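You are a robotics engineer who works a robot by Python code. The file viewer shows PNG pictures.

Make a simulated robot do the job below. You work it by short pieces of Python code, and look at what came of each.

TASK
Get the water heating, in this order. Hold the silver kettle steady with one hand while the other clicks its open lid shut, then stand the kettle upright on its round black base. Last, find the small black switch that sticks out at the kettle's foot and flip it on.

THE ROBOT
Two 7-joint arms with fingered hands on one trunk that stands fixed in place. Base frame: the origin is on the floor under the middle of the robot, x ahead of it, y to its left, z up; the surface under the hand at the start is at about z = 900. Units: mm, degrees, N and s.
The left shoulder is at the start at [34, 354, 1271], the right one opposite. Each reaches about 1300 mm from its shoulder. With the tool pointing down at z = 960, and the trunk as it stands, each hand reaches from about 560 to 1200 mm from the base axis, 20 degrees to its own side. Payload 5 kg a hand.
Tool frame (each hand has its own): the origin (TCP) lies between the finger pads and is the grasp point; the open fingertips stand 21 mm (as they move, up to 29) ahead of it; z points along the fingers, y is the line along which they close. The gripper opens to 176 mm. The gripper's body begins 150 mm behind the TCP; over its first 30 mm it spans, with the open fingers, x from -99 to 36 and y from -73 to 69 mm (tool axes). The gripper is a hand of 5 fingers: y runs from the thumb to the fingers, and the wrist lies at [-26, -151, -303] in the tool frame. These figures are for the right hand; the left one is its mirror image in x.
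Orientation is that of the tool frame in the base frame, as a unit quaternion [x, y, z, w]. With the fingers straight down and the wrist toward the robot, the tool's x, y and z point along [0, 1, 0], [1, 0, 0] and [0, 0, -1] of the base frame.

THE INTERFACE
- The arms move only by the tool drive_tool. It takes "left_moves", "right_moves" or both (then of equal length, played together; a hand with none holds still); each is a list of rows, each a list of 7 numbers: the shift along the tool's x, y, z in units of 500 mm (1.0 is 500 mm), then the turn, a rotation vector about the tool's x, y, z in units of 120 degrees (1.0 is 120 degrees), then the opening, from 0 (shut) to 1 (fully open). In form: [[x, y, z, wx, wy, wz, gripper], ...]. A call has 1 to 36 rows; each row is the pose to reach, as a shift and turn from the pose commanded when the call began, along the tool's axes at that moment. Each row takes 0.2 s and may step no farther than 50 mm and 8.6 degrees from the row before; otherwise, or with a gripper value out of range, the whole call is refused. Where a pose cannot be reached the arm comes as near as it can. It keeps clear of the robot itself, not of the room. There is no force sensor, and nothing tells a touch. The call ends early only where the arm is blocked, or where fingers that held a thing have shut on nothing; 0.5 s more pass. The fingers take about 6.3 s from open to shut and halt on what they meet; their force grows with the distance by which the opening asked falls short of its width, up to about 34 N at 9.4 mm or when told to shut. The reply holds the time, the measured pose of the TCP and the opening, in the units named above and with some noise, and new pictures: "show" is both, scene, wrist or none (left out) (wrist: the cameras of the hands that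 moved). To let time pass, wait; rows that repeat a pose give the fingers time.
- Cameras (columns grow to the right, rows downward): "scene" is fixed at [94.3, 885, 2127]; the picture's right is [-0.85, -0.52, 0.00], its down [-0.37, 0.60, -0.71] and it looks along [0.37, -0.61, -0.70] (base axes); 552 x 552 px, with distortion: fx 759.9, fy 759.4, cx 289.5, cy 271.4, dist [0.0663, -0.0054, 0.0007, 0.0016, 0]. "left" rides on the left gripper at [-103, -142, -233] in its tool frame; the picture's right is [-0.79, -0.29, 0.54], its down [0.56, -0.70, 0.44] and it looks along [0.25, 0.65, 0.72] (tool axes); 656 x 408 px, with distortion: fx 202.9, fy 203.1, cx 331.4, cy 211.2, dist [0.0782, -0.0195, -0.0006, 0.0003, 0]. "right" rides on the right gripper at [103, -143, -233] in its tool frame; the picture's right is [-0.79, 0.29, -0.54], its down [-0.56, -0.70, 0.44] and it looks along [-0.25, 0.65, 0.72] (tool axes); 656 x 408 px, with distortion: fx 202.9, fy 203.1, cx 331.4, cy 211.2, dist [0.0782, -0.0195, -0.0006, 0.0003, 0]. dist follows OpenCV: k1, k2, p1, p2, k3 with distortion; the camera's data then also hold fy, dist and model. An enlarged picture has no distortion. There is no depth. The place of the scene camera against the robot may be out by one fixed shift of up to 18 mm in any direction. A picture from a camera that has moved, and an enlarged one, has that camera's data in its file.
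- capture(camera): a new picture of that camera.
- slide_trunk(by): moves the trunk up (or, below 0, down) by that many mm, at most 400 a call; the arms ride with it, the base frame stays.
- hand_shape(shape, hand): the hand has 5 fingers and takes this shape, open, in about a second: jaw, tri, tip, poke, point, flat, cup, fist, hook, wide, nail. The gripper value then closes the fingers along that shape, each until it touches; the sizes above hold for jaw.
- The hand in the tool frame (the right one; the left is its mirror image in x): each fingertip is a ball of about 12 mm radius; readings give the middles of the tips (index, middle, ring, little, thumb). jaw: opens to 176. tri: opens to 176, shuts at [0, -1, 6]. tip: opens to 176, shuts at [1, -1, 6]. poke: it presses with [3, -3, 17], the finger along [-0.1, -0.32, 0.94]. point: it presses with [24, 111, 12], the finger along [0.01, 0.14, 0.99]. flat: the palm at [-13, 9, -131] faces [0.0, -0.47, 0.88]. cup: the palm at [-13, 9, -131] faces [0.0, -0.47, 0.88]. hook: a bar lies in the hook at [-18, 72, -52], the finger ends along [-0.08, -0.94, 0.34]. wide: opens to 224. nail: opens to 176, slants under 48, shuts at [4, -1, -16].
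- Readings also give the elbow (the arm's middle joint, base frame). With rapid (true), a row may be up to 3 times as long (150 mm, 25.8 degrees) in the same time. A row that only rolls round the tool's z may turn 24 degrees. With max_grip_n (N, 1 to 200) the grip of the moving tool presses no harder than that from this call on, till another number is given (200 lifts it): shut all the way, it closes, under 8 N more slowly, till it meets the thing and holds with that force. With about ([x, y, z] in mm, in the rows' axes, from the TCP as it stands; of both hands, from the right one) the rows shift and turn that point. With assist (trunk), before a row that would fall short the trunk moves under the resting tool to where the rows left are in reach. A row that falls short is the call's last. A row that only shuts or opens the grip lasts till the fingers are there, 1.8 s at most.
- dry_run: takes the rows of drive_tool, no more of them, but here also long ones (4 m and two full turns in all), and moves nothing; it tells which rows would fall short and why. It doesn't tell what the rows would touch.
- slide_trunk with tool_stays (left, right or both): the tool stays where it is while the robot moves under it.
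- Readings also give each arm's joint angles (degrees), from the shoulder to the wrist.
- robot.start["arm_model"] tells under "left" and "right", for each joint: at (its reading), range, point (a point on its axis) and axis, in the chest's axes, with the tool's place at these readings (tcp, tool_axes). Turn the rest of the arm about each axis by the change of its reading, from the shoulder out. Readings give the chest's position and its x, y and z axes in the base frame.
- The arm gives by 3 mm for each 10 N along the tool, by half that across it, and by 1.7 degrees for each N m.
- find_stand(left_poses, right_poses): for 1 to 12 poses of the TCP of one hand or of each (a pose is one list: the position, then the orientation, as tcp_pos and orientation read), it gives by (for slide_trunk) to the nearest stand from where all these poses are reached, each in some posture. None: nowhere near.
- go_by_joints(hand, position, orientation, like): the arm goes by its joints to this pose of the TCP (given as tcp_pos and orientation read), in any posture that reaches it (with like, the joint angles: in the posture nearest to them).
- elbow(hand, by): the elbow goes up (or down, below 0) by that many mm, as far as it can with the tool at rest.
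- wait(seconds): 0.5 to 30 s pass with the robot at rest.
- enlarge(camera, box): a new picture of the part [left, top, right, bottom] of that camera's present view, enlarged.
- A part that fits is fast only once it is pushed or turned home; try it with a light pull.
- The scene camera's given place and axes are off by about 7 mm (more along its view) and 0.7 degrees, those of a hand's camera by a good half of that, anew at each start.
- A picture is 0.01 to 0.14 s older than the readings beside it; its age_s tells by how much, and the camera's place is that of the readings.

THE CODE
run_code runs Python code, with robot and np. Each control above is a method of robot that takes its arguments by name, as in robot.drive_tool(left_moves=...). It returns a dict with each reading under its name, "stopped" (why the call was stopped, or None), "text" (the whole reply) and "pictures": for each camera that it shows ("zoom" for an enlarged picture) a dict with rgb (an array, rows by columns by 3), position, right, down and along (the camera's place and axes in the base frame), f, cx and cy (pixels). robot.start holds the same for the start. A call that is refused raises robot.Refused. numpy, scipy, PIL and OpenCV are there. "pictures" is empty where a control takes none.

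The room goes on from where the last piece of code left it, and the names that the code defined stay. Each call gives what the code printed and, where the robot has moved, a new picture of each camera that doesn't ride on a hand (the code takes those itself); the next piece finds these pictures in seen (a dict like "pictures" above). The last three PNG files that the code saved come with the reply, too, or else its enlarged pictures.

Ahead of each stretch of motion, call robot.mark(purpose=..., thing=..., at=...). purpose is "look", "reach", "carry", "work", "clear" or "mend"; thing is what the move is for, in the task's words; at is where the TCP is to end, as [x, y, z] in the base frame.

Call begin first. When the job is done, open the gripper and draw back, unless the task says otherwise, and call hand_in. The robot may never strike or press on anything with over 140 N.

Request:
begin()

```text
The code runs in /workdir/runs/start0.
clock: 0.0
left_tcp_pos: [641.6, 654.3, 1319.1]
left_orientation: [0.707, 0.707, 0.0, -0.002]
left_opening: 175.6
left_shape: jaw
left_fingertips: [[-11.2, 100.5, 5.3], [19.3, 100.1, 7.1], [47.7, 100.5, 0.2], [74.7, 97.7, -32.2], [-0.5, -101.6, 3.8]]
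left_joint angles: [74.9, 64.0, -14.8, 103.9, 72.5, -115.3, 20.9]
left_elbow: [261.1, 798.9, 1233.5]
right_tcp_pos: [661.5, -44.8, 1380.8]
right_orientation: [0.707, 0.707, 0.0, 0.0]
right_opening: 175.7
right_shape: jaw
right_fingertips: [[11.2, 100.4, 6.7], [-19.4, 99.5, 6.7], [-47.6, 100.8, 0.0], [-74.6, 97.8, -31.6], [0.4, -101.1, 3.5]]
right_joint angles: [118.7, 19.3, -68.3, 99.1, -99.3, 109.0, -103.9]
right_elbow: [461.8, -489.7, 1489.6]
trunk travel left (down, up): [-430.0, 371.0]
chest position: [32.2, 0.3, 1271.0]
chest axes: [[0.9975, -0.0001, -0.0701], [0.0, 1.0, -0.0001], [0.0701, 0.0001, 0.9975]]
at 0 s; pictures: scene
```

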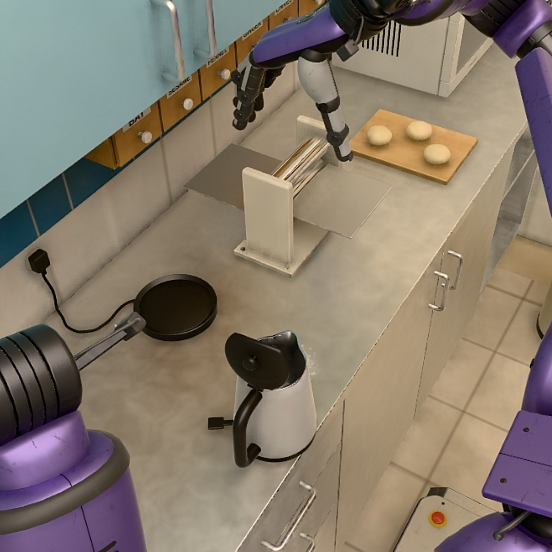

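```python
from PIL import Image
import json
print({k:v for k,v in robot.start.items() if k not in('pictures','text')})
def save(p,name,scale=1):
    im=Image.fromarray(np.asarray(p['rgb']).astype(np.uint8))
    if scale!=1: im=im.resize((int(im.width*scale),int(im.height*scale)),Image.LANCZOS)
    im.save(name)
r=robot.enlarge(camera='scene',box=[190,310,350,470]); z1=r['pictures']['zoom']; save(z1,'z1.png')
print({k:v for k,v in z1.items() if k!='rgb'}, z1['rgb'].shape)
r=robot.capture(camera='left'); l0=r['pictures']['left']; save(l0,'l0.png',1.5)
r=robot.capture(camera='right'); r0=r['pictures']['right']; save(r0,'r0.png',1.5)
print({k:v for k,v in l0.items() if k!='rgb'})
print({k:v for k,v in r0.items() if k!='rgb'})
```

```text
{'stopped': None, 'clock': 0.0, 'left_tcp_pos': [641.6, 654.3, 1319.1], 'left_orientation': [0.707, 0.707, 0.0, -0.002], 'left_opening': 175.6, 'left_shape': 'jaw', 'left_fingertips': [[-11.2, 100.5, 5.3], [19.3, 100.1, 7.1], [47.7, 100.5, 0.2], [74.7, 97.7, -32.2], [-0.5, -101.6, 3.8]], 'left_joint angles': [74.9, 64.0, -14.8, 103.9, 72.5, -115.3, 20.9], 'left_elbow': [261.1, 798.9, 1233.5], 'right_tcp_pos': [661.5, -44.8, 1380.8], 'right_orientation': [0.707, 0.707, 0.0, 0.0], 'right_opening': 175.7, 'right_shape': 'jaw', 'right_fingertips': [[11.2, 100.4, 6.7], [-19.4, 99.5, 6.7], [-47.6, 100.8, 0.0], [-74.6, 97.8, -31.6], [0.4, -101.1, 3.5]], 'right_joint angles': [118.7, 19.3, -68.3, 99.1, -99.3, 109.0, -103.9], 'right_elbow': [461.8, -489.7, 1489.6], 'trunk travel left (down, up)': [-430.0, 371.0], 'chest position': [32.2, 0.3, 1271.0], 'chest axes': [[0.9975, -0.0001, -0.0701], [0.0, 1.0, -0.0001], [0.0701, 0.0001, 0.9975]], 'arm_model': {'left': {'at': [74.88, 64.0, -14.85, 103.86, 72.55, -115.26, 20.87], 'range': [[-66.0, 170.0], [-23.0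, 147.0], [-147.0, 147.0], [2.0, 144.0], [-164.0, 164.0], [-115.0, 115.0], [-172.0, 172.0]], 'point': [[1.7, 268.2, -0.4], [1.7, 354.0, -0.4], [65.3, 488.6, -16.6], [230.7, 798.5, -22.0], [301.0, 781.8, 111.7], [409.6, 680.1, 387.4], [446.2, 680.2, 346.4]], 'axis': [[0.0, -1.0, -0.0001], [0.2468, -0.0001, 0.9691], [-0.4248, -0.8988, 0.1081], [0.7786, -0.4237, -0.4628], [-0.3466, 0.3245, -0.8801], [-0.2655, -0.9338, -0.2398], [-0.6657, -0.0024, 0.7462]], 'slides': [False, False, False, False, False, False, False], 'tcp': [584.8, 654.7, 98.2], 'tool_axes': [[-0.0004, 1.0, 0.0028], [0.9966, 0.0002, 0.0826], [0.0826, 0.0028, -0.9966]]}, 'right': {'at': [118.73, 19.3, -68.3, 99.14, -99.27, 108.97, -103.94], 'range': [[-66.0, 170.0], [-23.0, 147.0], [-147.0, 147.0], [2.0, 144.0], [-164.0, 164.0], [-115.0, 115.0], [-172.0, 172.0]], 'point': [[1.7, -268.5, -0.4], [1.7, -354.3, -0.5], [124.6, -403.8, 69.3], [414.6, -487.1, 249.3], [438.0, -358.5, 326.9], [423.4, -70.8, 450.2], [460.1, -70.9, 409.2]], 'axis': [[0.0, -1.0, -0.0001], [0.4932, 0.0001, -0.8699], [0.821, -0.3306, 0.4655], [-0.5646, -0.349, 0.7479], [-0.0466, 0.9182, 0.3933], [-0.7223, 0.2409, -0.6482], [0.6677, -0.0013, -0.7445]], 'slides': [False, False, False, False, False, False, False], 'tcp': [599.4, -45.0, 161.4], 'tool_axes': [[0.0009, 1.0, -0.0009], [0.9964, -0.0008, 0.0852], [0.0852, -0.001, -0.9964]]}}}
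{'position': array([  94.3,  885. , 2127. ]), 'right': array([-0.8536, -0.5209,  0.    ]), 'down': array([-0.3658,  0.5994, -0.712 ]), 'along': array([ 0.3709, -0.6078, -0.7022]), 'f': 2623.7, 'cx': 343.1, 'cy': -132.0, 'age_s': 0.036} (552, 552, 3)
{'position': array([ 500.1,  552. , 1550.1]), 'right': array([-0.2878, -0.7901, -0.5413]), 'down': array([-0.7031,  0.5581, -0.4408]), 'along': array([ 0.6503,  0.2537, -0.716 ]), 'f': 202.9, 'cx': 331.4, 'cy': 211.2, 'fy': 203.1, 'dist': array([ 0.0782, -0.0195, -0.0006,  0.0003,  0.    ]), 'model': 'radial', 'age_s': 0.046}
{'position': array([ 519. ,   60.4, 1614.2]), 'right': array([ 0.2863, -0.7901,  0.5419]), 'down': array([-0.7018, -0.558 , -0.4429]), 'along': array([ 0.6523, -0.2535, -0.7143]), 'f': 202.9, 'cx': 331.4, 'cy': 211.2, 'fy': 203.1, 'dist': array([ 0.0782, -0.0195, -0.0006,  0.0003,  0.    ]), 'model': 'radial', 'age_s': 0.047}
at 0 s; pictures: z1.png, l0.png, r0.png
```

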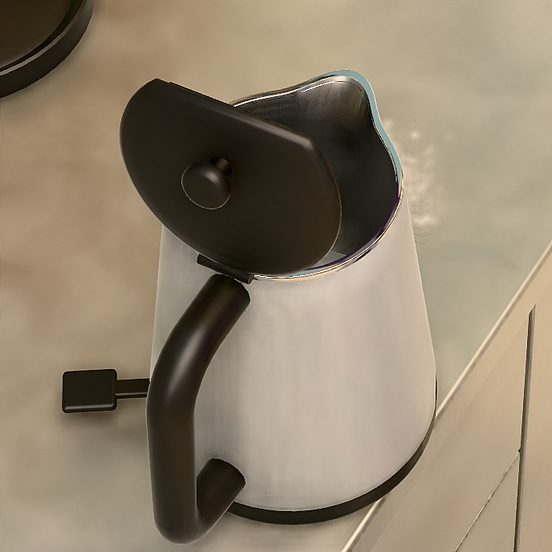

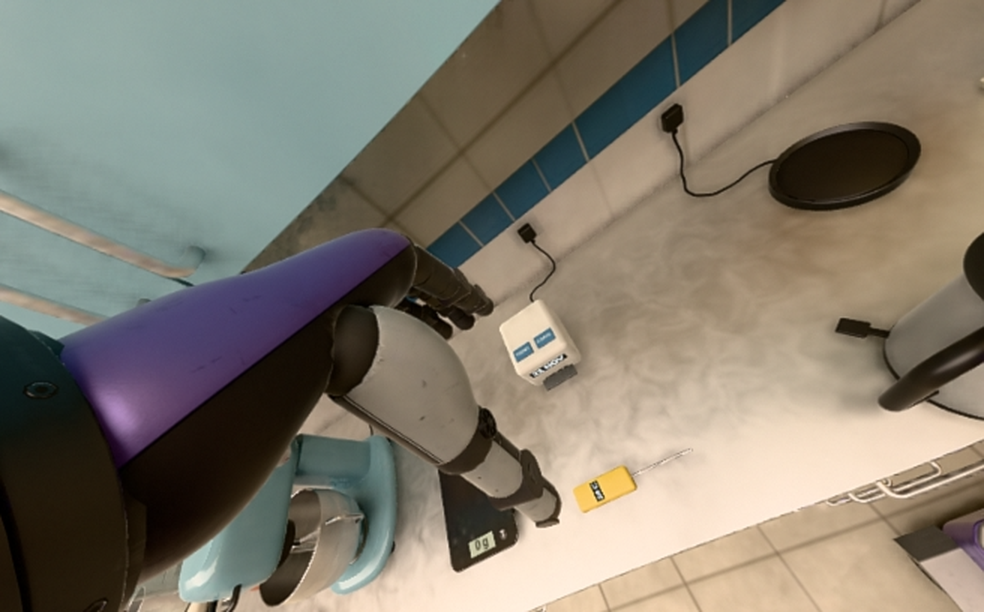

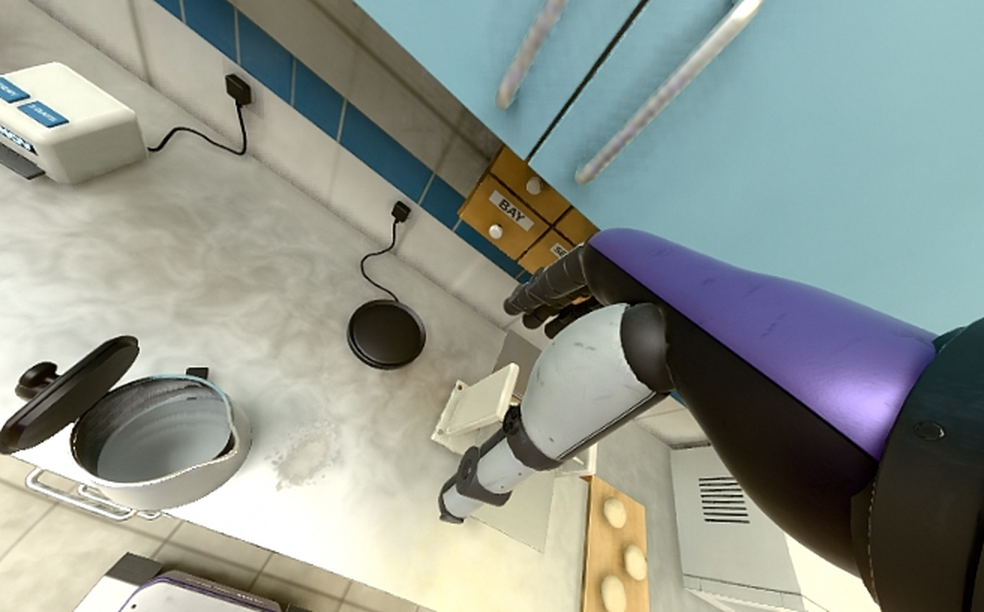

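```python
import cv2
from scipy.spatial.transform import Rotation as Rot
s0=robot.start['pictures']['scene']
def ray(p,u,v):
    if 'dist' in p and p.get('dist') is not None:
        K=np.array([[p['f'],0,p['cx']],[0,p.get('fy',p['f']),p['cy']],[0,0,1.]])
        x,y=cv2.undistortPointsIter(np.array([[[u,v]]],float),K,np.array(p['dist'],float),None,None,(3,100,1e-9))[0,0]
    else:
        x=(u-p['cx'])/p['f']; y=(v-p['cy'])/p.get('fy',p['f'])
    d=np.array(p['along'])+x*np.array(p['right'])+y*np.array(p['down'])
    return np.array(p['position'],float), d/np.linalg.norm(d)
def onz(p,u,v,z):
    o,d=ray(p,u,v); return o+d*(z-o[2])/d[2]
def proj(p,P):
    P=np.atleast_2d(np.array(P,float))-np.array(p['position'])
    R=np.array([p['right'],p['down'],p['along']]); Q=P@np.linalg.inv(R)
    x=Q[:,0]/Q[:,2]; y=Q[:,1]/Q[:,2]
    if 'dist' in p and p.get('dist') is not None:
        k1,k2,p1,p2,k3=p['dist']; r2=x*x+y*y; c=1+k1*r2+k2*r2*r2+k3*r2**3
        x,y=x*c+2*p1*x*y+p2*(r2+2*x*x), y*c+p1*(r2+2*y*y)+2*p2*x*y
    return np.stack([p['f']*x+p['cx'],p.get('fy',p['f'])*y+p['cy']],1)
def tri(*obs):
    A=np.zeros((3,3));b=np.zeros(3);rs=[]
    for p,u,v in obs:
        o,d=ray(p,u,v);M=np.eye(3)-np.outer(d,d);A+=M;b+=M@o;rs.append((o,M))
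    X=np.linalg.solve(A,b)
    return X,[round(float(np.linalg.norm(M@(X-o))),1) for o,M in rs]
np.set_printoptions(precision=1,suppress=True)
def zoom(cam,box,name):
    z=robot.enlarge(camera=cam,box=box)['pictures']['zoom']; save(z,name); print(name,z['rgb'].shape,z['f'],z['cx'],z['cy']); return z
zr=zoom('right',[0,200,180,380],'zr.png')
zl=zoom('left',[506,140,656,290],'zl.png')
zb=zoom('scene',[120,250,230,360],'zb.png')
```

```text
zr.png (412, 656, 3) 489.5 792.4 25.7
zl.png (412, 656, 3) 585.4 -291.8 195.0
zb.png (552, 552, 3) 3814.8 849.7 107.3
at 0 s; pictures: zr.png, zl.png, zb.png
```

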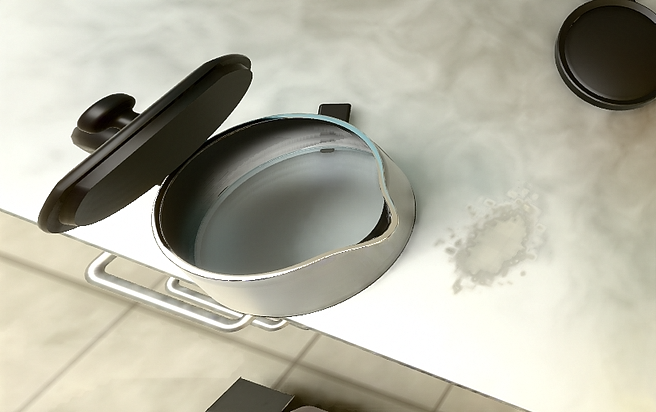

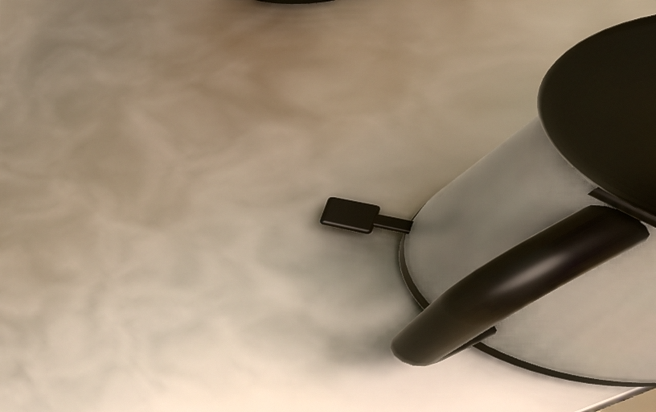

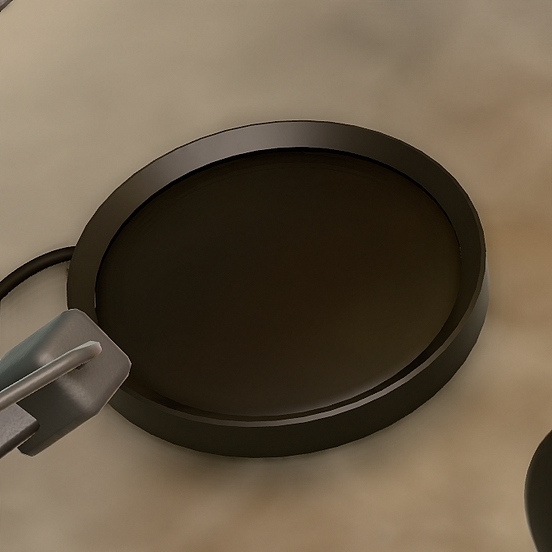

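```python
zlb=zoom('left',[500,70,625,150],'zlb.png')
zrb=zoom('right',[205,185,315,255],'zrb.png')
zr2=zoom('right',[0,215,190,350],'zr2.png')
print('switch paddle centre',tri((z1,89,388),(zl,350,213)))
print('knob',tri((z1,205,186),(zr,105,110)))
print('spout tip',tri((z1,357,75),(zr,388,234)))
print('base centre', onz(zb,277,274,920), onz(l0,845/1.5,163/1.5,920),onz(r0,386/1.5,333/1.5,920))
print('plug',tri((s0,39,261),(l0,672/1.5,117/1.5),(r0,401/1.5,211/1.5)))
print('counter edge',onz(s0,240,548,900),onz(s0,345,393,900),onz(s0,440,250,900),onz(l0,984/1.5,440/1.5,900),onz(l0,540/1.5,606/1.5,900),onz(r0,470/1.5,610/1.5,900))
```

```text
zlb.png (412, 656, 3) 1094.2 -833.5 715.9
zrb.png (412, 656, 3) 1197.8 740.0 153.9
zr2.png (412, 656, 3) 651.2 1043.0 -12.0
switch paddle centre (array([655.9, 246.5, 886.2]), [6.4, 6.4])
knob (array([ 549.6,  272.9, 1174.7]), [6.4, 6.4])
spout tip (array([ 558.8,  120.4, 1095.3]), [5.6, 5.6])
base centre [889.4  56.4 920. ] [891.2  57.9 920. ] [899.6  62.4 920. ]
plug (array([1115. ,  198.4, 1062. ]), [9.0, 3.7, 7.1])
counter edge [470.6 427.3 900. ] [470.8  57.9 900. ] [ 476.9 -423.4  900. ] [483.8 278.4 900. ] [487.1 909.3 900. ] [ 509.8 -366.8  900. ]
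at 0 s; pictures: zlb.png, zrb.png, zr2.png
```

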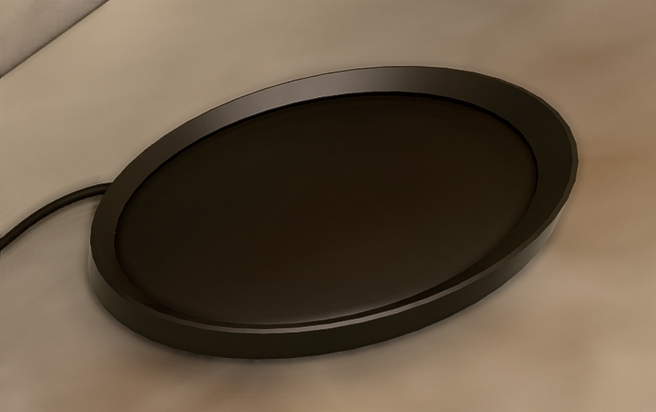

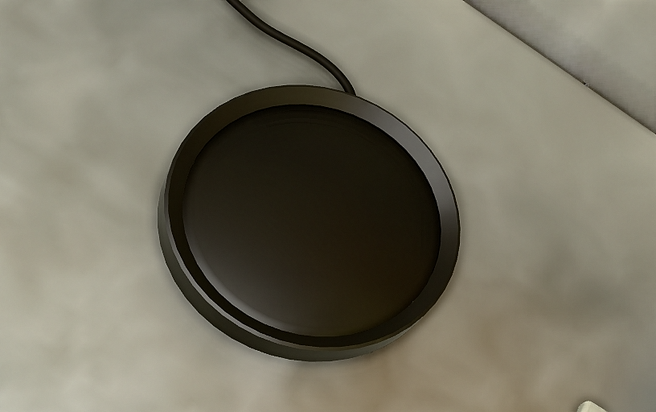

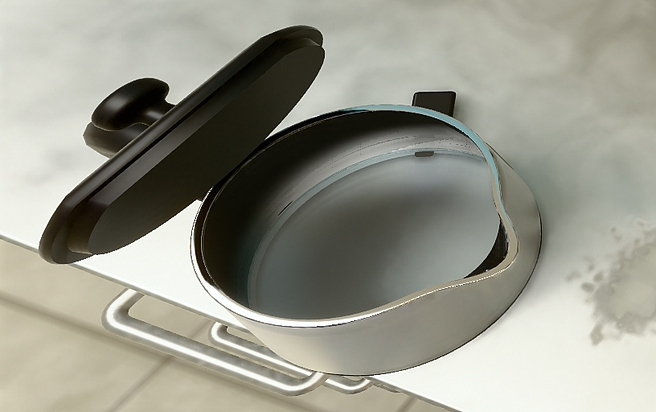

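```python
zh=zoom('scene',[215,10,375,170],'zh.png')
zk2=zoom('scene',[200,380,300,480],'zk2.png')
zk3=zoom('scene',[215,315,315,415],'zk3.png')
st=robot.start
def pose(r,h): return np.array(r[h+'_tcp_pos'],float),Rot.from_quat(r[h+'_orientation'])
p,R=pose(st,'right'); tips=p+R.apply(st['right_fingertips']); print(tips); print(proj(zh,tips))
print(proj(r0,tips)*1.5)
p,R=pose(st,'left'); tipsl=p+R.apply(st['left_fingertips']); print(proj(l0,tipsl)*1.5)
```

```text
zh.png (552, 552, 3) 2626.4 257.1 899.9
zk2.png (552, 552, 3) 4201.4 494.1 -597.8
zk3.png (552, 552, 3) 4194.4 411.1 -239.8
[[ 761.9  -33.6 1374.1]
 [ 761.   -64.2 1374.1]
 [ 762.3  -92.4 1380.8]
 [ 759.3 -119.4 1412.4]
 [ 560.4  -44.4 1377.3]]
[[ 77.3 390.7]
 [112.2 362.7]
 [139.6 325.1]
 [171.2 249.6]
 [436.3 497.3]]
[[508.9 306.7]
 [528.9 321.9]
 [550.7 331.8]
 [586.9 335.4]
 [449.9 505.3]]
[[485.3 303.8]
 [466.  319.4]
 [444.  329.9]
 [406.9 333. ]
 [547.  504.8]]
at 0 s; pictures: zh.png, zk2.png, zk3.png
```

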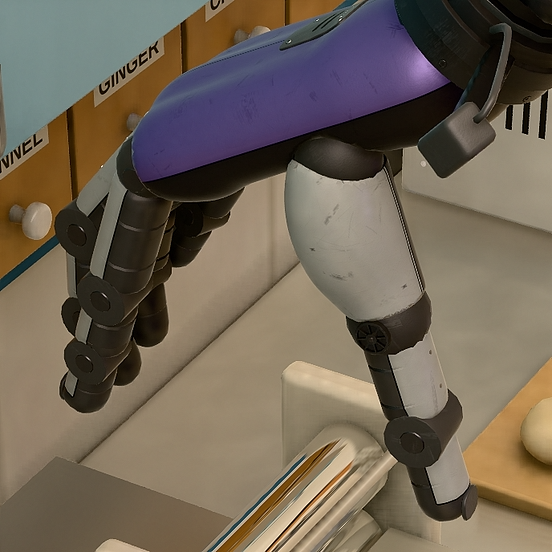

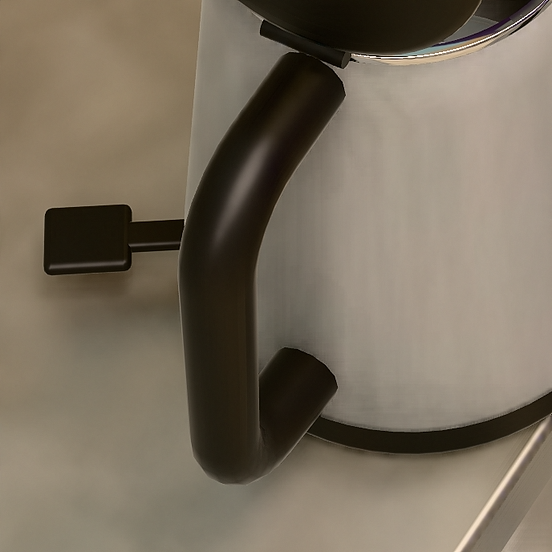

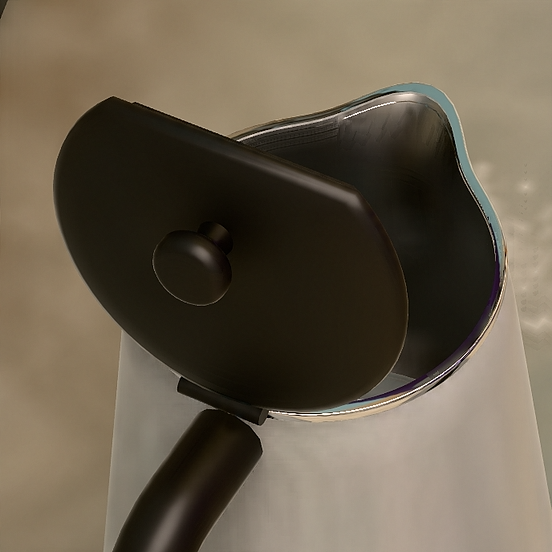

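```python
zp_s=zoom('scene',[10,235,110,335],'a.png')
zp_l=zoom('left',[320,55,510,175],'b.png')
zp_r=zoom('right',[130,35,370,185],'c.png')
```

```text
a.png (552, 552, 3) 4204.9 1538.8 201.2
b.png (412, 656, 3) 721.4 45.1 534.0
c.png (412, 656, 3) 580.1 546.1 481.2
at 0 s; pictures: a.png, b.png, c.png
```

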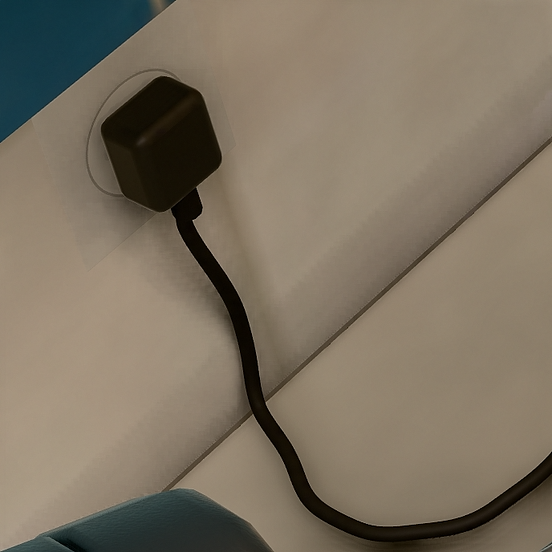

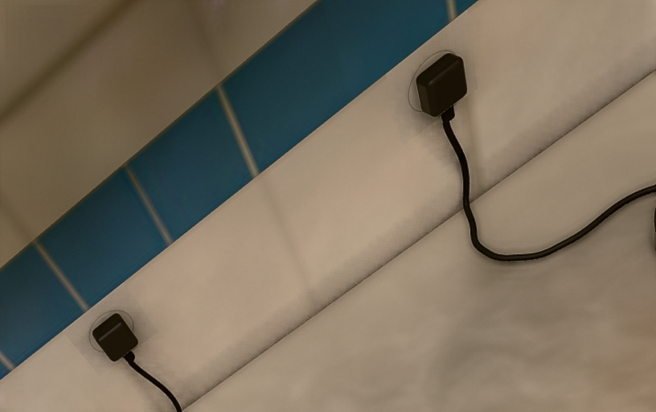

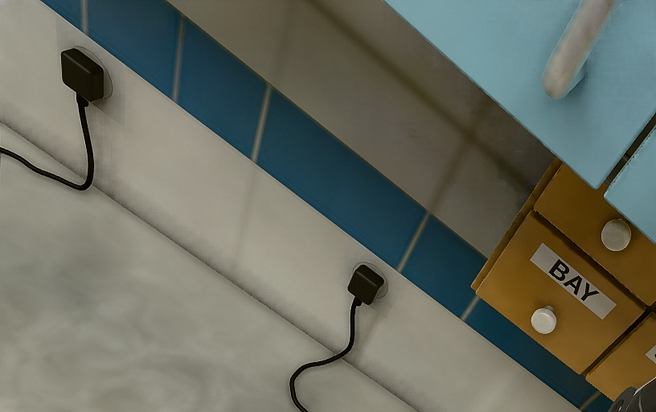

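```python
zq_s=zoom('scene',[215,150,365,300],'a.png')
zq_r=zoom('right',[240,230,480,380],'b.png')
zq_l=zoom('left',[310,185,450,275],'c.png')
```

```text
a.png (552, 552, 3) 2797.8 274.2 446.6
b.png (412, 656, 3) 569.7 252.8 -47.1
c.png (412, 656, 3) 934.6 110.4 120.0
at 0 s; pictures: a.png, b.png, c.png
```

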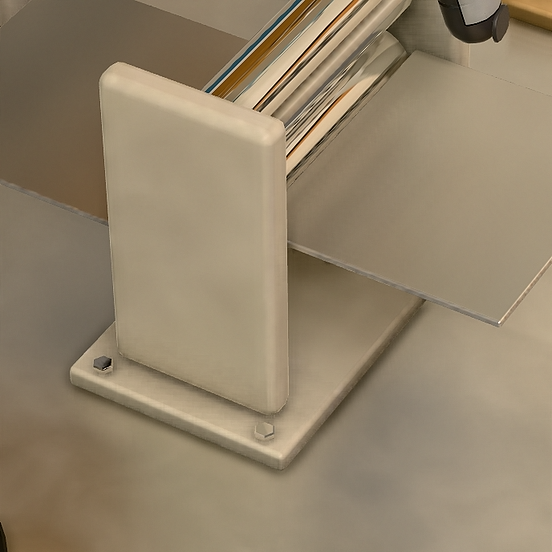

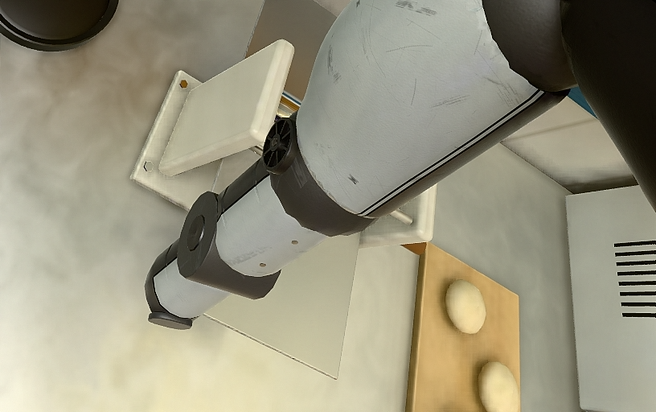

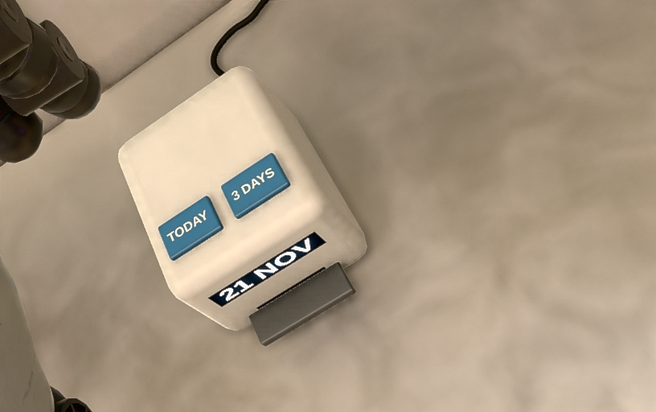

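```python
zt_r=zoom('right',[0,35,150,130],'a.png')
zt_l=zoom('left',[520,260,656,346],'b.png')
zt_s=zoom('scene',[225,420,357,552],'c.png')
```

```text
a.png (412, 656, 3) 918.0 1421.2 752.1
b.png (412, 656, 3) 1028.1 -888.2 -230.6
c.png (552, 552, 3) 3187.1 270.0 -618.1
at 0 s; pictures: a.png, b.png, c.png
```

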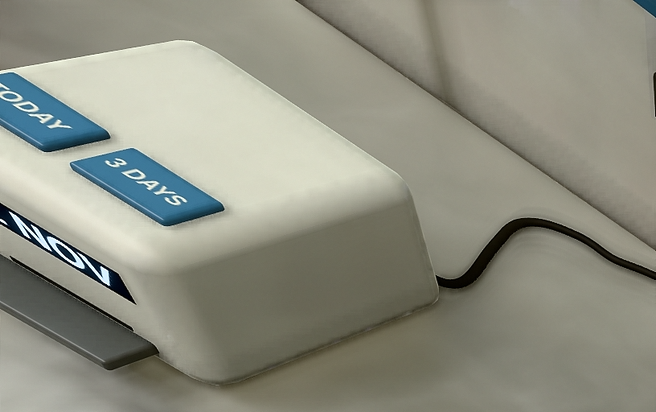

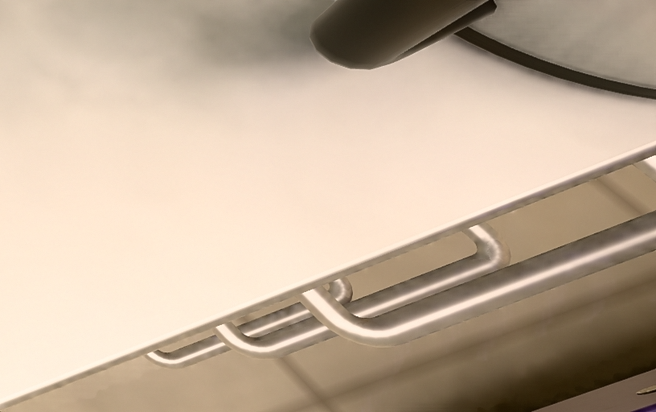

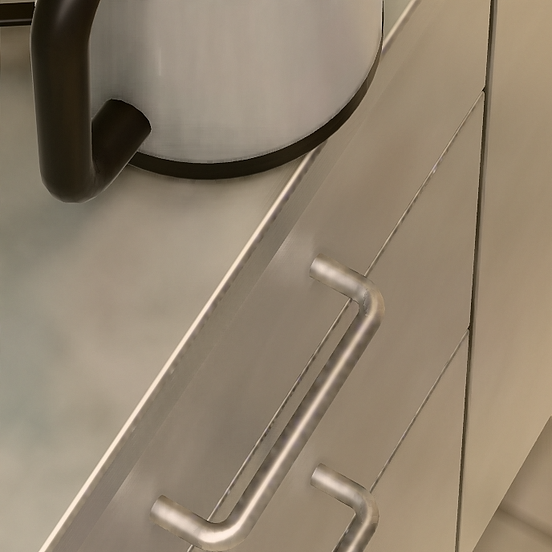

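```python
from scipy.optimize import least_squares
ref={'s':s0,'l':l0,'r':r0}
def camR(p): return np.array([p['right'],p['down'],p['along']],float).T
def corr(p,refp,c):
    Rc=camR(refp); q=dict(p); dR=Rot.from_rotvec(Rc@np.radians(c[3:6]))
    q['position']=np.array(p['position'])+Rc@c[:3]
    for k in('right','down','along'): q[k]=dR.apply(np.array(p[k],float))
    return q
pts={
'plug':[('s',zp_s,161,143),('l',zp_l,442,85),('r',zp_r,366,284)],
'plugcord':[('s',zp_s,186,217),('l',zp_l,447,119),('r',zp_r,356,305)],
'plug2':[('l',zp_l,115,337),('r',zp_r,83,75)],
'tile':[('l',zp_l,255,176),('r',zp_r,254,162)],
'tile2':[('l',zp_l,169,243),('r',zp_r,175,102)],
'bolt1':[('s',zq_s,102,362),('r',zq_r,184,84)],
'bolt2':[('s',zq_s,264,429),('r',zq_r,149,166)],
'sheet':[('s',s0,392,184),('r',zq_r,337,379)],
'bay':[('s',s0,147,137),('r',zp_r,543,321)],
'btn1':[('l',zq_l,273,153),('r',zt_r,223,206)],
'btn2':[('l',zq_l,221,184),('r',zt_r,131,146)],
'btn3':[('l',zq_l,290,183),('r',zt_r,166,219)],
'btn4':[('l',zq_l,237,215),('r',zt_r,71,163)],
'sw1':[('s',zk2,46,209),('l',zl,330,197),('r',zr2,456,93)],
'sw2':[('s',zk2,45,267),('l',zl,320,220),('r',zr2,414,93)],
'sw3':[('s',zk2,130,205),('l',zl,380,206)],
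'sw4':[('s',zk2,130,263),('l',zl,371,230)],
'spout':[('s',zk3,432,90),('r',zr2,511,265)],
'lid1':[('s',zk3,113,98),('r',zr2,300,27)],
'lid2':[('s',zk3,356,193),('r',zr2,45,240)],
'knob':[('s',zk3,193,266),('r',zr2,129,101)],
}
soft={'lid1','lid2','knob','spout'}
circ={
'base_top':[('s',zb,[(300,121),(200,137),(120,186),(80,238),(400,140),(460,182),(482,230),(130,391),(200,420),(280,425),(360,404),(430,362),(475,305)]),
            ('l',zlb,[(400,66),(300,80),(200,117),(130,163),(95,210),(500,75),(560,108),(577,150),(150,313),(250,333),(350,325),(450,293),(530,243)]),
            ('r',zrb,[(300,86),(230,99),(185,138),(380,106),(430,149),(457,205),(450,272),(400,326),(330,348),(250,330),(195,283)])],
'base_in':[('s',zb,[(300,148),(200,167),(130,211),(100,262),(400,170),(447,215),(461,262)]),
           ('l',zlb,[(400,92),(300,104),(200,142),(130,200),(490,105),(536,155)]),
           ('r',zrb,[(300,104),(240,119),(196,160),(380,128),(425,172),(440,225)])],
'base_bot':[('s',zb,[(150,435),(250,457),(350,446),(430,399),(475,345)]),('l',zlb,[(150,340),(250,359),(350,350),(450,317),(530,265)]),('r',zrb,[(160,235),(190,300),(250,348),(320,361)])],
'foot':[('s',zk2,[(320,438),(370,451),(420,454),(480,446),(540,421)]),('s',zt_s,[(340,130),(368,88)]),('l',zl,[(399,262),(408,293),(500,360),(560,378),(630,387)]),('r',zr2,[(541,230),(530,275),(490,327),(430,364),(525,180)])],
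'rim':[('s',zk3,[(300,420),(360,415),(420,395),(470,355),(500,305),(507,265),(240,134)]),('r',zr2,[(191,240),(200,280),(240,315),(300,327),(300,122),(370,105),(430,108),(200,205)])],
}
c0={'base_top':[890,58,920,90],'base_in':[890,58,915,80],'base_bot':[890,58,900,90],'foot':[550,200,900,80],'rim':[550,200,1100,65]}
edge=[('s',zt_s,[(42,548),(180,349),(310,157),(412,5)]),('s',s0,[(440,250)]),('l',zt_l,[(5,402),(300,283),(650,145)]),('r',zr2,[(5,237),(110,281),(430,409)]),('r',zr,[(520,408)])]
fixedpts=[(tips[0],('s',zh,86,388)),(tips[4],('s',zh,441,495))]
names=list(pts); X0=[tri(*[(p,u,v) for _,p,u,v in pts[n]])[0] for n in names]
def unpack(x):
    C={k:x[6*i:6*i+6] for i,k in enumerate('slr')}; i=18
    P={n:x[i+3*j:i+3*j+3] for j,n in enumerate(names)}; i+=3*len(names)
    bx,by,kx,ky,zt,zbt,zbi,zr_,rbt,rbi,rbb,rf,rr,ex,es=x[i:]
    K={'base_top':[bx,by,zbt,rbt],'base_in':[bx,by,zbi,rbi],'base_bot':[bx,by,zt,rbb],'foot':[kx,ky,zt+1,rf],'rim':[kx,ky,zr_,rr]}
    return C,P,K,(ex,es,zt)
def rayres(q,u,v,X):
    o,d=ray(q,u,v); w=X-o; return np.cross(d,w)/np.linalg.norm(w)*1000
def res(x,verbose=False):
    C,P,K,E=unpack(x); out=[]
    for k in 'slr':
        out+=list(C[k][:3]/(10 if k=='s' else 2.5))+list(C[k][3:]/(0.45 if k=='s' else 0.3))
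    for n in names:
        rr=[rayres(corr(p,ref[k],C[k]),u,v,P[n])/(10 if n in soft else 1.5) for k,p,u,v in pts[n]]
        if verbose: print(n,P[n],[round(np.linalg.norm(a),1) for a in rr])
        out+=list(np.ravel(rr))
    for X,(k,p,u,v) in fixedpts: out+=list(rayres(corr(p,ref[k],C[k]),u,v,X)/1.5)
    for n in circ:
        cx,cy,cz,r=K[n]
        for k,p,L in circ[n]:
            q=corr(p,ref[k],C[k]); rr=[np.hypot(*(onz(q,u,v,cz)[:2]-[cx,cy]))-r for u,v in L]
            if verbose: print(n,np.array(K[n]),k,np.array(rr))
            out+=[a/1.2 for a in rr]
    for k,p,L in edge:
        q=corr(p,ref[k],C[k]); rr=[(lambda X:X[0]-E[0]-E[1]*X[1]/1000)(onz(q,u,v,E[2])) for u,v in L]
        if verbose: print('edge',E,np.array(rr))
        out+=[a/2 for a in rr]
    return np.array(out)
x0=np.r_[np.zeros(18),np.ravel(X0),890,58,550,200,900,920,915,1100,90,80,90,80,65,475,0]
sol=least_squares(res,x0,loss='soft_l1'); res(sol.x,True); C,P,K,E=unpack(sol.x); print({k:np.round(v,2).tolist() for k,v in C.items()})
```

```text
plug [1127.3  196.5 1052. ] [np.float64(0.2), np.float64(0.2), np.float64(0.2)]
plugcord [1126.9  196.5 1013.1] [np.float64(0.1), np.float64(1.3), np.float64(1.5)]
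plug2 [1127.8  571.6 1051. ] [np.float64(0.2), np.float64(0.2)]
tile [1143.2  374.7 1089.9] [np.float64(0.4), np.float64(0.4)]
tile2 [1142.9  474.5 1090.7] [np.float64(0.6), np.float64(0.7)]
bolt1 [ 877.1 -169.8  909.8] [np.float64(0.3), np.float64(0.1)]
bolt2 [ 755.9 -169.8  909.6] [np.float64(0.1), np.float64(0.1)]
sheet [ 612.1 -399.9 1050.4] [np.float64(0.0), np.float64(0.0)]
bay [ 948.2    9.7 1307. ] [np.float64(0.3), np.float64(0.1)]
btn1 [ 881.7  642.  1002.6] [np.float64(0.1), np.float64(0.2)]
btn2 [ 880.7  684.9 1006.9] [np.float64(0.1), np.float64(0.1)]
btn3 [ 853.1  641.6 1003.9] [np.float64(0.9), np.float64(1.2)]
btn4 [ 852.7  684.7 1005.1] [np.float64(0.1), np.float64(0.1)]
sw1 [669.9 262.3 910.8] [np.float64(0.5), np.float64(0.3), np.float64(0.5)]
sw2 [655.9 283.1 914.3] [np.float64(0.1), np.float64(1.0), np.float64(1.1)]
sw3 [646.7 245.8 910.9] [np.float64(0.1), np.float64(0.1)]
sw4 [634.9 262.8 906.9] [np.float64(0.1), np.float64(0.0)]
spout [ 561.9  120.2 1085.2] [np.float64(0.1), np.float64(0.0)]
lid1 [ 602.5  249.7 1191.2] [np.float64(0.5), np.float64(0.2)]
lid2 [ 502.4  242.  1192.5] [np.float64(1.0), np.float64(0.3)]
knob [ 552.   276.4 1169.3] [np.float64(0.1), np.float64(0.0)]
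base_top [906.2  55.  913.1  91.1] s [-0.7  0.7 -0.2 -0.1 -0.1  0.7 -0.2 -0.9 -0.1  0.7 -0.1  0.   0.5]
base_top [906.2  55.  913.1  91.1] l [ 0.5 -0.4 -1.   0.6  1.4  2.3  1.7 -0.2  0.8  0.7  0.8  0.1 -0.4]
base_top [906.2  55.  913.1  91.1] r [-1.1  0.5  0.   0.3 -0.2 -0.1 -1.5 -3.1 -1.1 -0.4 -1.1]
base_in [906.2  55.  907.   79.9] s [-0.8  0.1  1.6  0.5  0.5 -0.  -0. ]
base_in [906.2  55.  907.   79.9] l [ 0.1 -1.5 -1.8 -0.2  2.7  0.3]
base_in [906.2  55.  907.   79.9] r [-0.1 -1.  -0.5  0.2  1.2 -0.4]
base_bot [906.2  55.  892.1  91.4] s [ 0.6 -0.5  1.8  0.1  0.1]
base_bot [906.2  55.  892.1  91.4] l [ 0.3 -0.2 -0.2 -0.3  0.7]
base_bot [906.2  55.  892.1  91.4] r [-0.9 -1.2  0.4 -0.2]
foot [558.  201.9 893.1  80.1] s [-0.5 -0.4 -0.2  0.2  0.1]
foot [558.  201.9 893.1  80.1] s [ 0.6 -0.7]
foot [558.  201.9 893.1  80.1] l [-0.4  1.1  0.1 -0.4 -0. ]
foot [558.  201.9 893.1  80.1] r [-1.  -1.3  0.3  1.6  2.6]
rim [ 558.   201.9 1084.8   60.5] s [-0.1 -0.2  0.3 -0.1 -0.1  0.1 -0.3]
rim [ 558.   201.9 1084.8   60.5] r [ 0.  -0.1  0.1 -0.1 -0.2 -0.3  0.5  0.4]
edge (np.float64(483.02512917502884), np.float64(5.005200495011271), np.float64(892.0726235729383)) [ 0.2 -0.6 -0.3  0.3]
edge (np.float64(483.02512917502884), np.float64(5.005200495011271), np.float64(892.0726235729383)) [-0.3]
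edge (np.float64(483.02512917502884), np.float64(5.005200495011271), np.float64(892.0726235729383)) [-0.2  1.3  1.9]
edge (np.float64(483.02512917502884), np.float64(5.005200495011271), np.float64(892.0726235729383)) [-0.  -1.5 -3.4]
edge (np.float64(483.02512917502884), np.float64(5.005200495011271), np.float64(892.0726235729383)) [1.7]
{'s': [-1.79, 2.66, -11.11, -0.03, -0.25, 0.78], 'l': [1.21, -1.57, -0.79, -0.15, -0.1, -0.08], 'r': [-0.98, 2.76, -1.09, -0.23, -0.0, 0.04]}
at 0 s; pictures: none, as the robot has not moved
```

```python
cs=lambda p:corr(p,s0,C['s']); cl=lambda p:corr(p,l0,C['l']); cr=lambda p:corr(p,r0,C['r'])
KC=np.array([558.,201.9,892.]); 
def onplane(p,u,v,P0,n):
    o,d=ray(p,u,v); return o+d*((P0-o)@n)/(d@n)
print('hinge ends',tri((cs(zk2),263,29),(cl(zl),593,192)))
print('handle bottom corner',tri((cs(zk2),230,448),(cl(zl),413,346)))
print('handle top root',tri((cs(zk2),316,80),(cl(zl),620,222)))
def rect(p,P0,a,b,ra,rb,sc=2.0):
    A,B=np.meshgrid(np.arange(ra[0],ra[1],1/sc),np.arange(rb[1],rb[0],-1/sc))
    W=P0+A[...,None]*a+B[...,None]*b; uv=proj(p,W.reshape(-1,3)).reshape(*A.shape,2).astype(np.float32)
    im=cv2.remap(np.asarray(p['rgb']).astype(np.uint8),uv[...,0],uv[...,1],cv2.INTER_CUBIC)
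    im=(255*(im/255.)**0.6).astype(np.uint8); ov=im.copy()
    for x in range(int(np.ceil(ra[0]/20)*20),int(ra[1]),20):
        c=int((x-ra[0])*sc); cv2.line(ov,(c,0),(c,im.shape[0]),(0,255,255),1)
    for y in range(int(np.ceil(rb[0]/20)*20),int(rb[1]),20):
        c=int((rb[1]-y)*sc); cv2.line(ov,(0,c),(im.shape[1],c),(0,255,255),1)
    im=cv2.addWeighted(im,.75,ov,.25,0)
    for x in range(int(np.ceil(ra[0]/20)*20),int(ra[1]),20): cv2.putText(im,str(x),(int((x-ra[0])*sc)+1,10),0,.33,(255,0,0))
    for y in range(int(np.ceil(rb[0]/20)*20),int(rb[1]),20): cv2.putText(im,str(y),(0,int((rb[1]-y)*sc)-1),0,.33,(255,0,0))
    return im
az=np.radians(94); er=np.array([np.cos(az),np.sin(az),0]); ez=np.array([0,0,1.]); et=np.cross(ez,er)
ims=[rect(q,KC,er,ez,(20,180),(0,330)) for q in (cs(z1),cl(zl),cr(zr))]
Image.fromarray(np.hstack(ims)).save('a.png')
```

```text
hinge ends (array([ 566.8,  266.4, 1089.3]), [0.3, 0.3])
handle bottom corner (array([550.7, 324.1, 944.4]), [0.2, 0.2])
handle top root (array([ 553. ,  259.2, 1065.3]), [0.5, 0.5])
at 0 s; pictures: a.png
```

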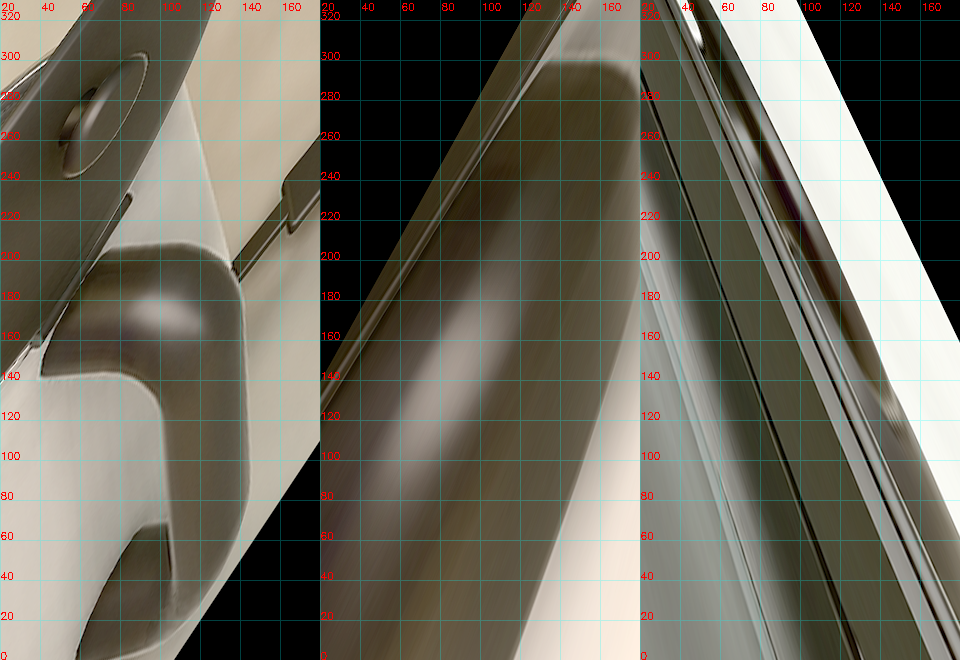

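```python
cmd={h:pose(st,h) for h in('left','right')}
def Rside(th,al):
    th,al=np.radians([th,al]); z=np.array([np.cos(th)*np.cos(al),np.sin(th)*np.cos(al),-np.sin(al)]); y=np.array([np.sin(th),-np.cos(th),0])
    return Rot.from_matrix(np.array([np.cross(y,z),y,z]).T)
def row(h,p,R,g):
    p0,R0=cmd[h]
    return [float(a) for a in np.r_[R0.inv().apply(np.array(p)-p0)/500,np.degrees((R0.inv()*R).as_rotvec())/120,g]]
def hz(th): return np.array([np.cos(np.radians(th)),np.sin(np.radians(th)),0])
BC=np.array([906.2,55,892.])
for th,al in[(40,15),(50,15),(60,15),(50,25),(75,15)]:
    R=Rside(th,al); g=KC+ez*140+hz(th)*12; R2=Rside(52,al); b=BC+ez*152+hz(52)*12
    rows=[row('right',g-hz(th+25)*120+ez*60,Rside(th+25,al+5),1),row('right',g,R,1),row('right',g+ez*60,R,1),row('right',b+ez*50,R2,1),row('right',b,R2,1)]
    r=robot.dry_run(right_moves=rows); print(th,al,r['text'])
print(r.keys())
print('sheeter top',tri((cs(zq_s),110,70),(cr(zq_r),285,45)), onz(cs(zq_s),500,324,1050), onz(cs(s0),186,188,1050))
```

```text
40 15 right hand would fall short: row 1, 2, 4, 5 (row 1: joint 4 at its end (1 is at the shoulder); short by 89.0 mm and 18.0 degrees; another posture of the arm reaches the last pose; with assist the robot looks for a place from which the rows are in reach)
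right fingertips at the last pose, as now bent (base frame): [[997.0, 8.0, 1054.0], [993.0, 3.0, 1025.0], [985.0, -9.0, 999.0], [959.0, -37.0, 981.0], [836.0, 129.0, 1044.0]]
50 15 right hand would fall short: row 1, 2, 3, 4, 5 (row 1: joint 4 at its end (1 is at the shoulder); short by 58.0 mm and 12.0 degrees; another posture of the arm reaches the last pose; with assist the robot looks for a place from which the rows are in reach)
right fingertips at the last pose, as now bent (base frame): [[997.0, 8.0, 1054.0], [993.0, 3.0, 1025.0], [985.0, -9.0, 999.0], [959.0, -37.0, 981.0], [836.0, 129.0, 1044.0]]
60 15 right hand would fall short: row 2, 3, 4, 5 (row 2: joint 5 at its end (1 is at the shoulder); short by 129.0 mm and 25.0 degrees; another posture of the arm reaches the last pose; with assist the robot looks for a place from which the rows are in reach)
right fingertips at the last pose, as now bent (base frame): [[997.0, 8.0, 1054.0], [993.0, 3.0, 1025.0], [985.0, -9.0, 999.0], [959.0, -37.0, 981.0], [836.0, 129.0, 1044.0]]
50 25 right hand would fall short: row 1 (row 1: joint 4 at its end (1 is at the shoulder); short by 22.0 mm and 4.0 degrees; another posture of the arm reaches the last pose; with assist the robot looks for a place from which the rows are in reach)
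right fingertips at the last pose, as now bent (base frame): [[998.0, 10.0, 1053.0], [991.0, 0.0, 1025.0], [980.0, -15.0, 1002.0], [953.0, -45.0, 991.0], [836.0, 128.0, 1043.0]]
75 15 right hand would fall short: row 2, 3, 4, 5 (row 2: joint 5 at its end (1 is at the shoulder); short by 61.0 mm and 12.0 degrees; another posture of the arm reaches the last pose; with assist the robot looks for a place from which the rows are in reach)
right fingertips at the last pose, as now bent (base frame): [[997.0, 8.0, 1054.0], [993.0, 3.0, 1025.0], [985.0, -9.0, 999.0], [959.0, -37.0, 981.0], [836.0, 129.0, 1044.0]]
dict_keys(['stopped', 'text', 'right hand would fall short', 'right fingertips at the last pose, as now bent (base frame)', 'pictures'])
sheeter top (array([ 868. , -188.1, 1133.2]), [1.6, 1.6]) [ 607.4 -190.2 1050. ] [1012.1 -151.9 1050. ]
at 0 s; pictures: scene
```

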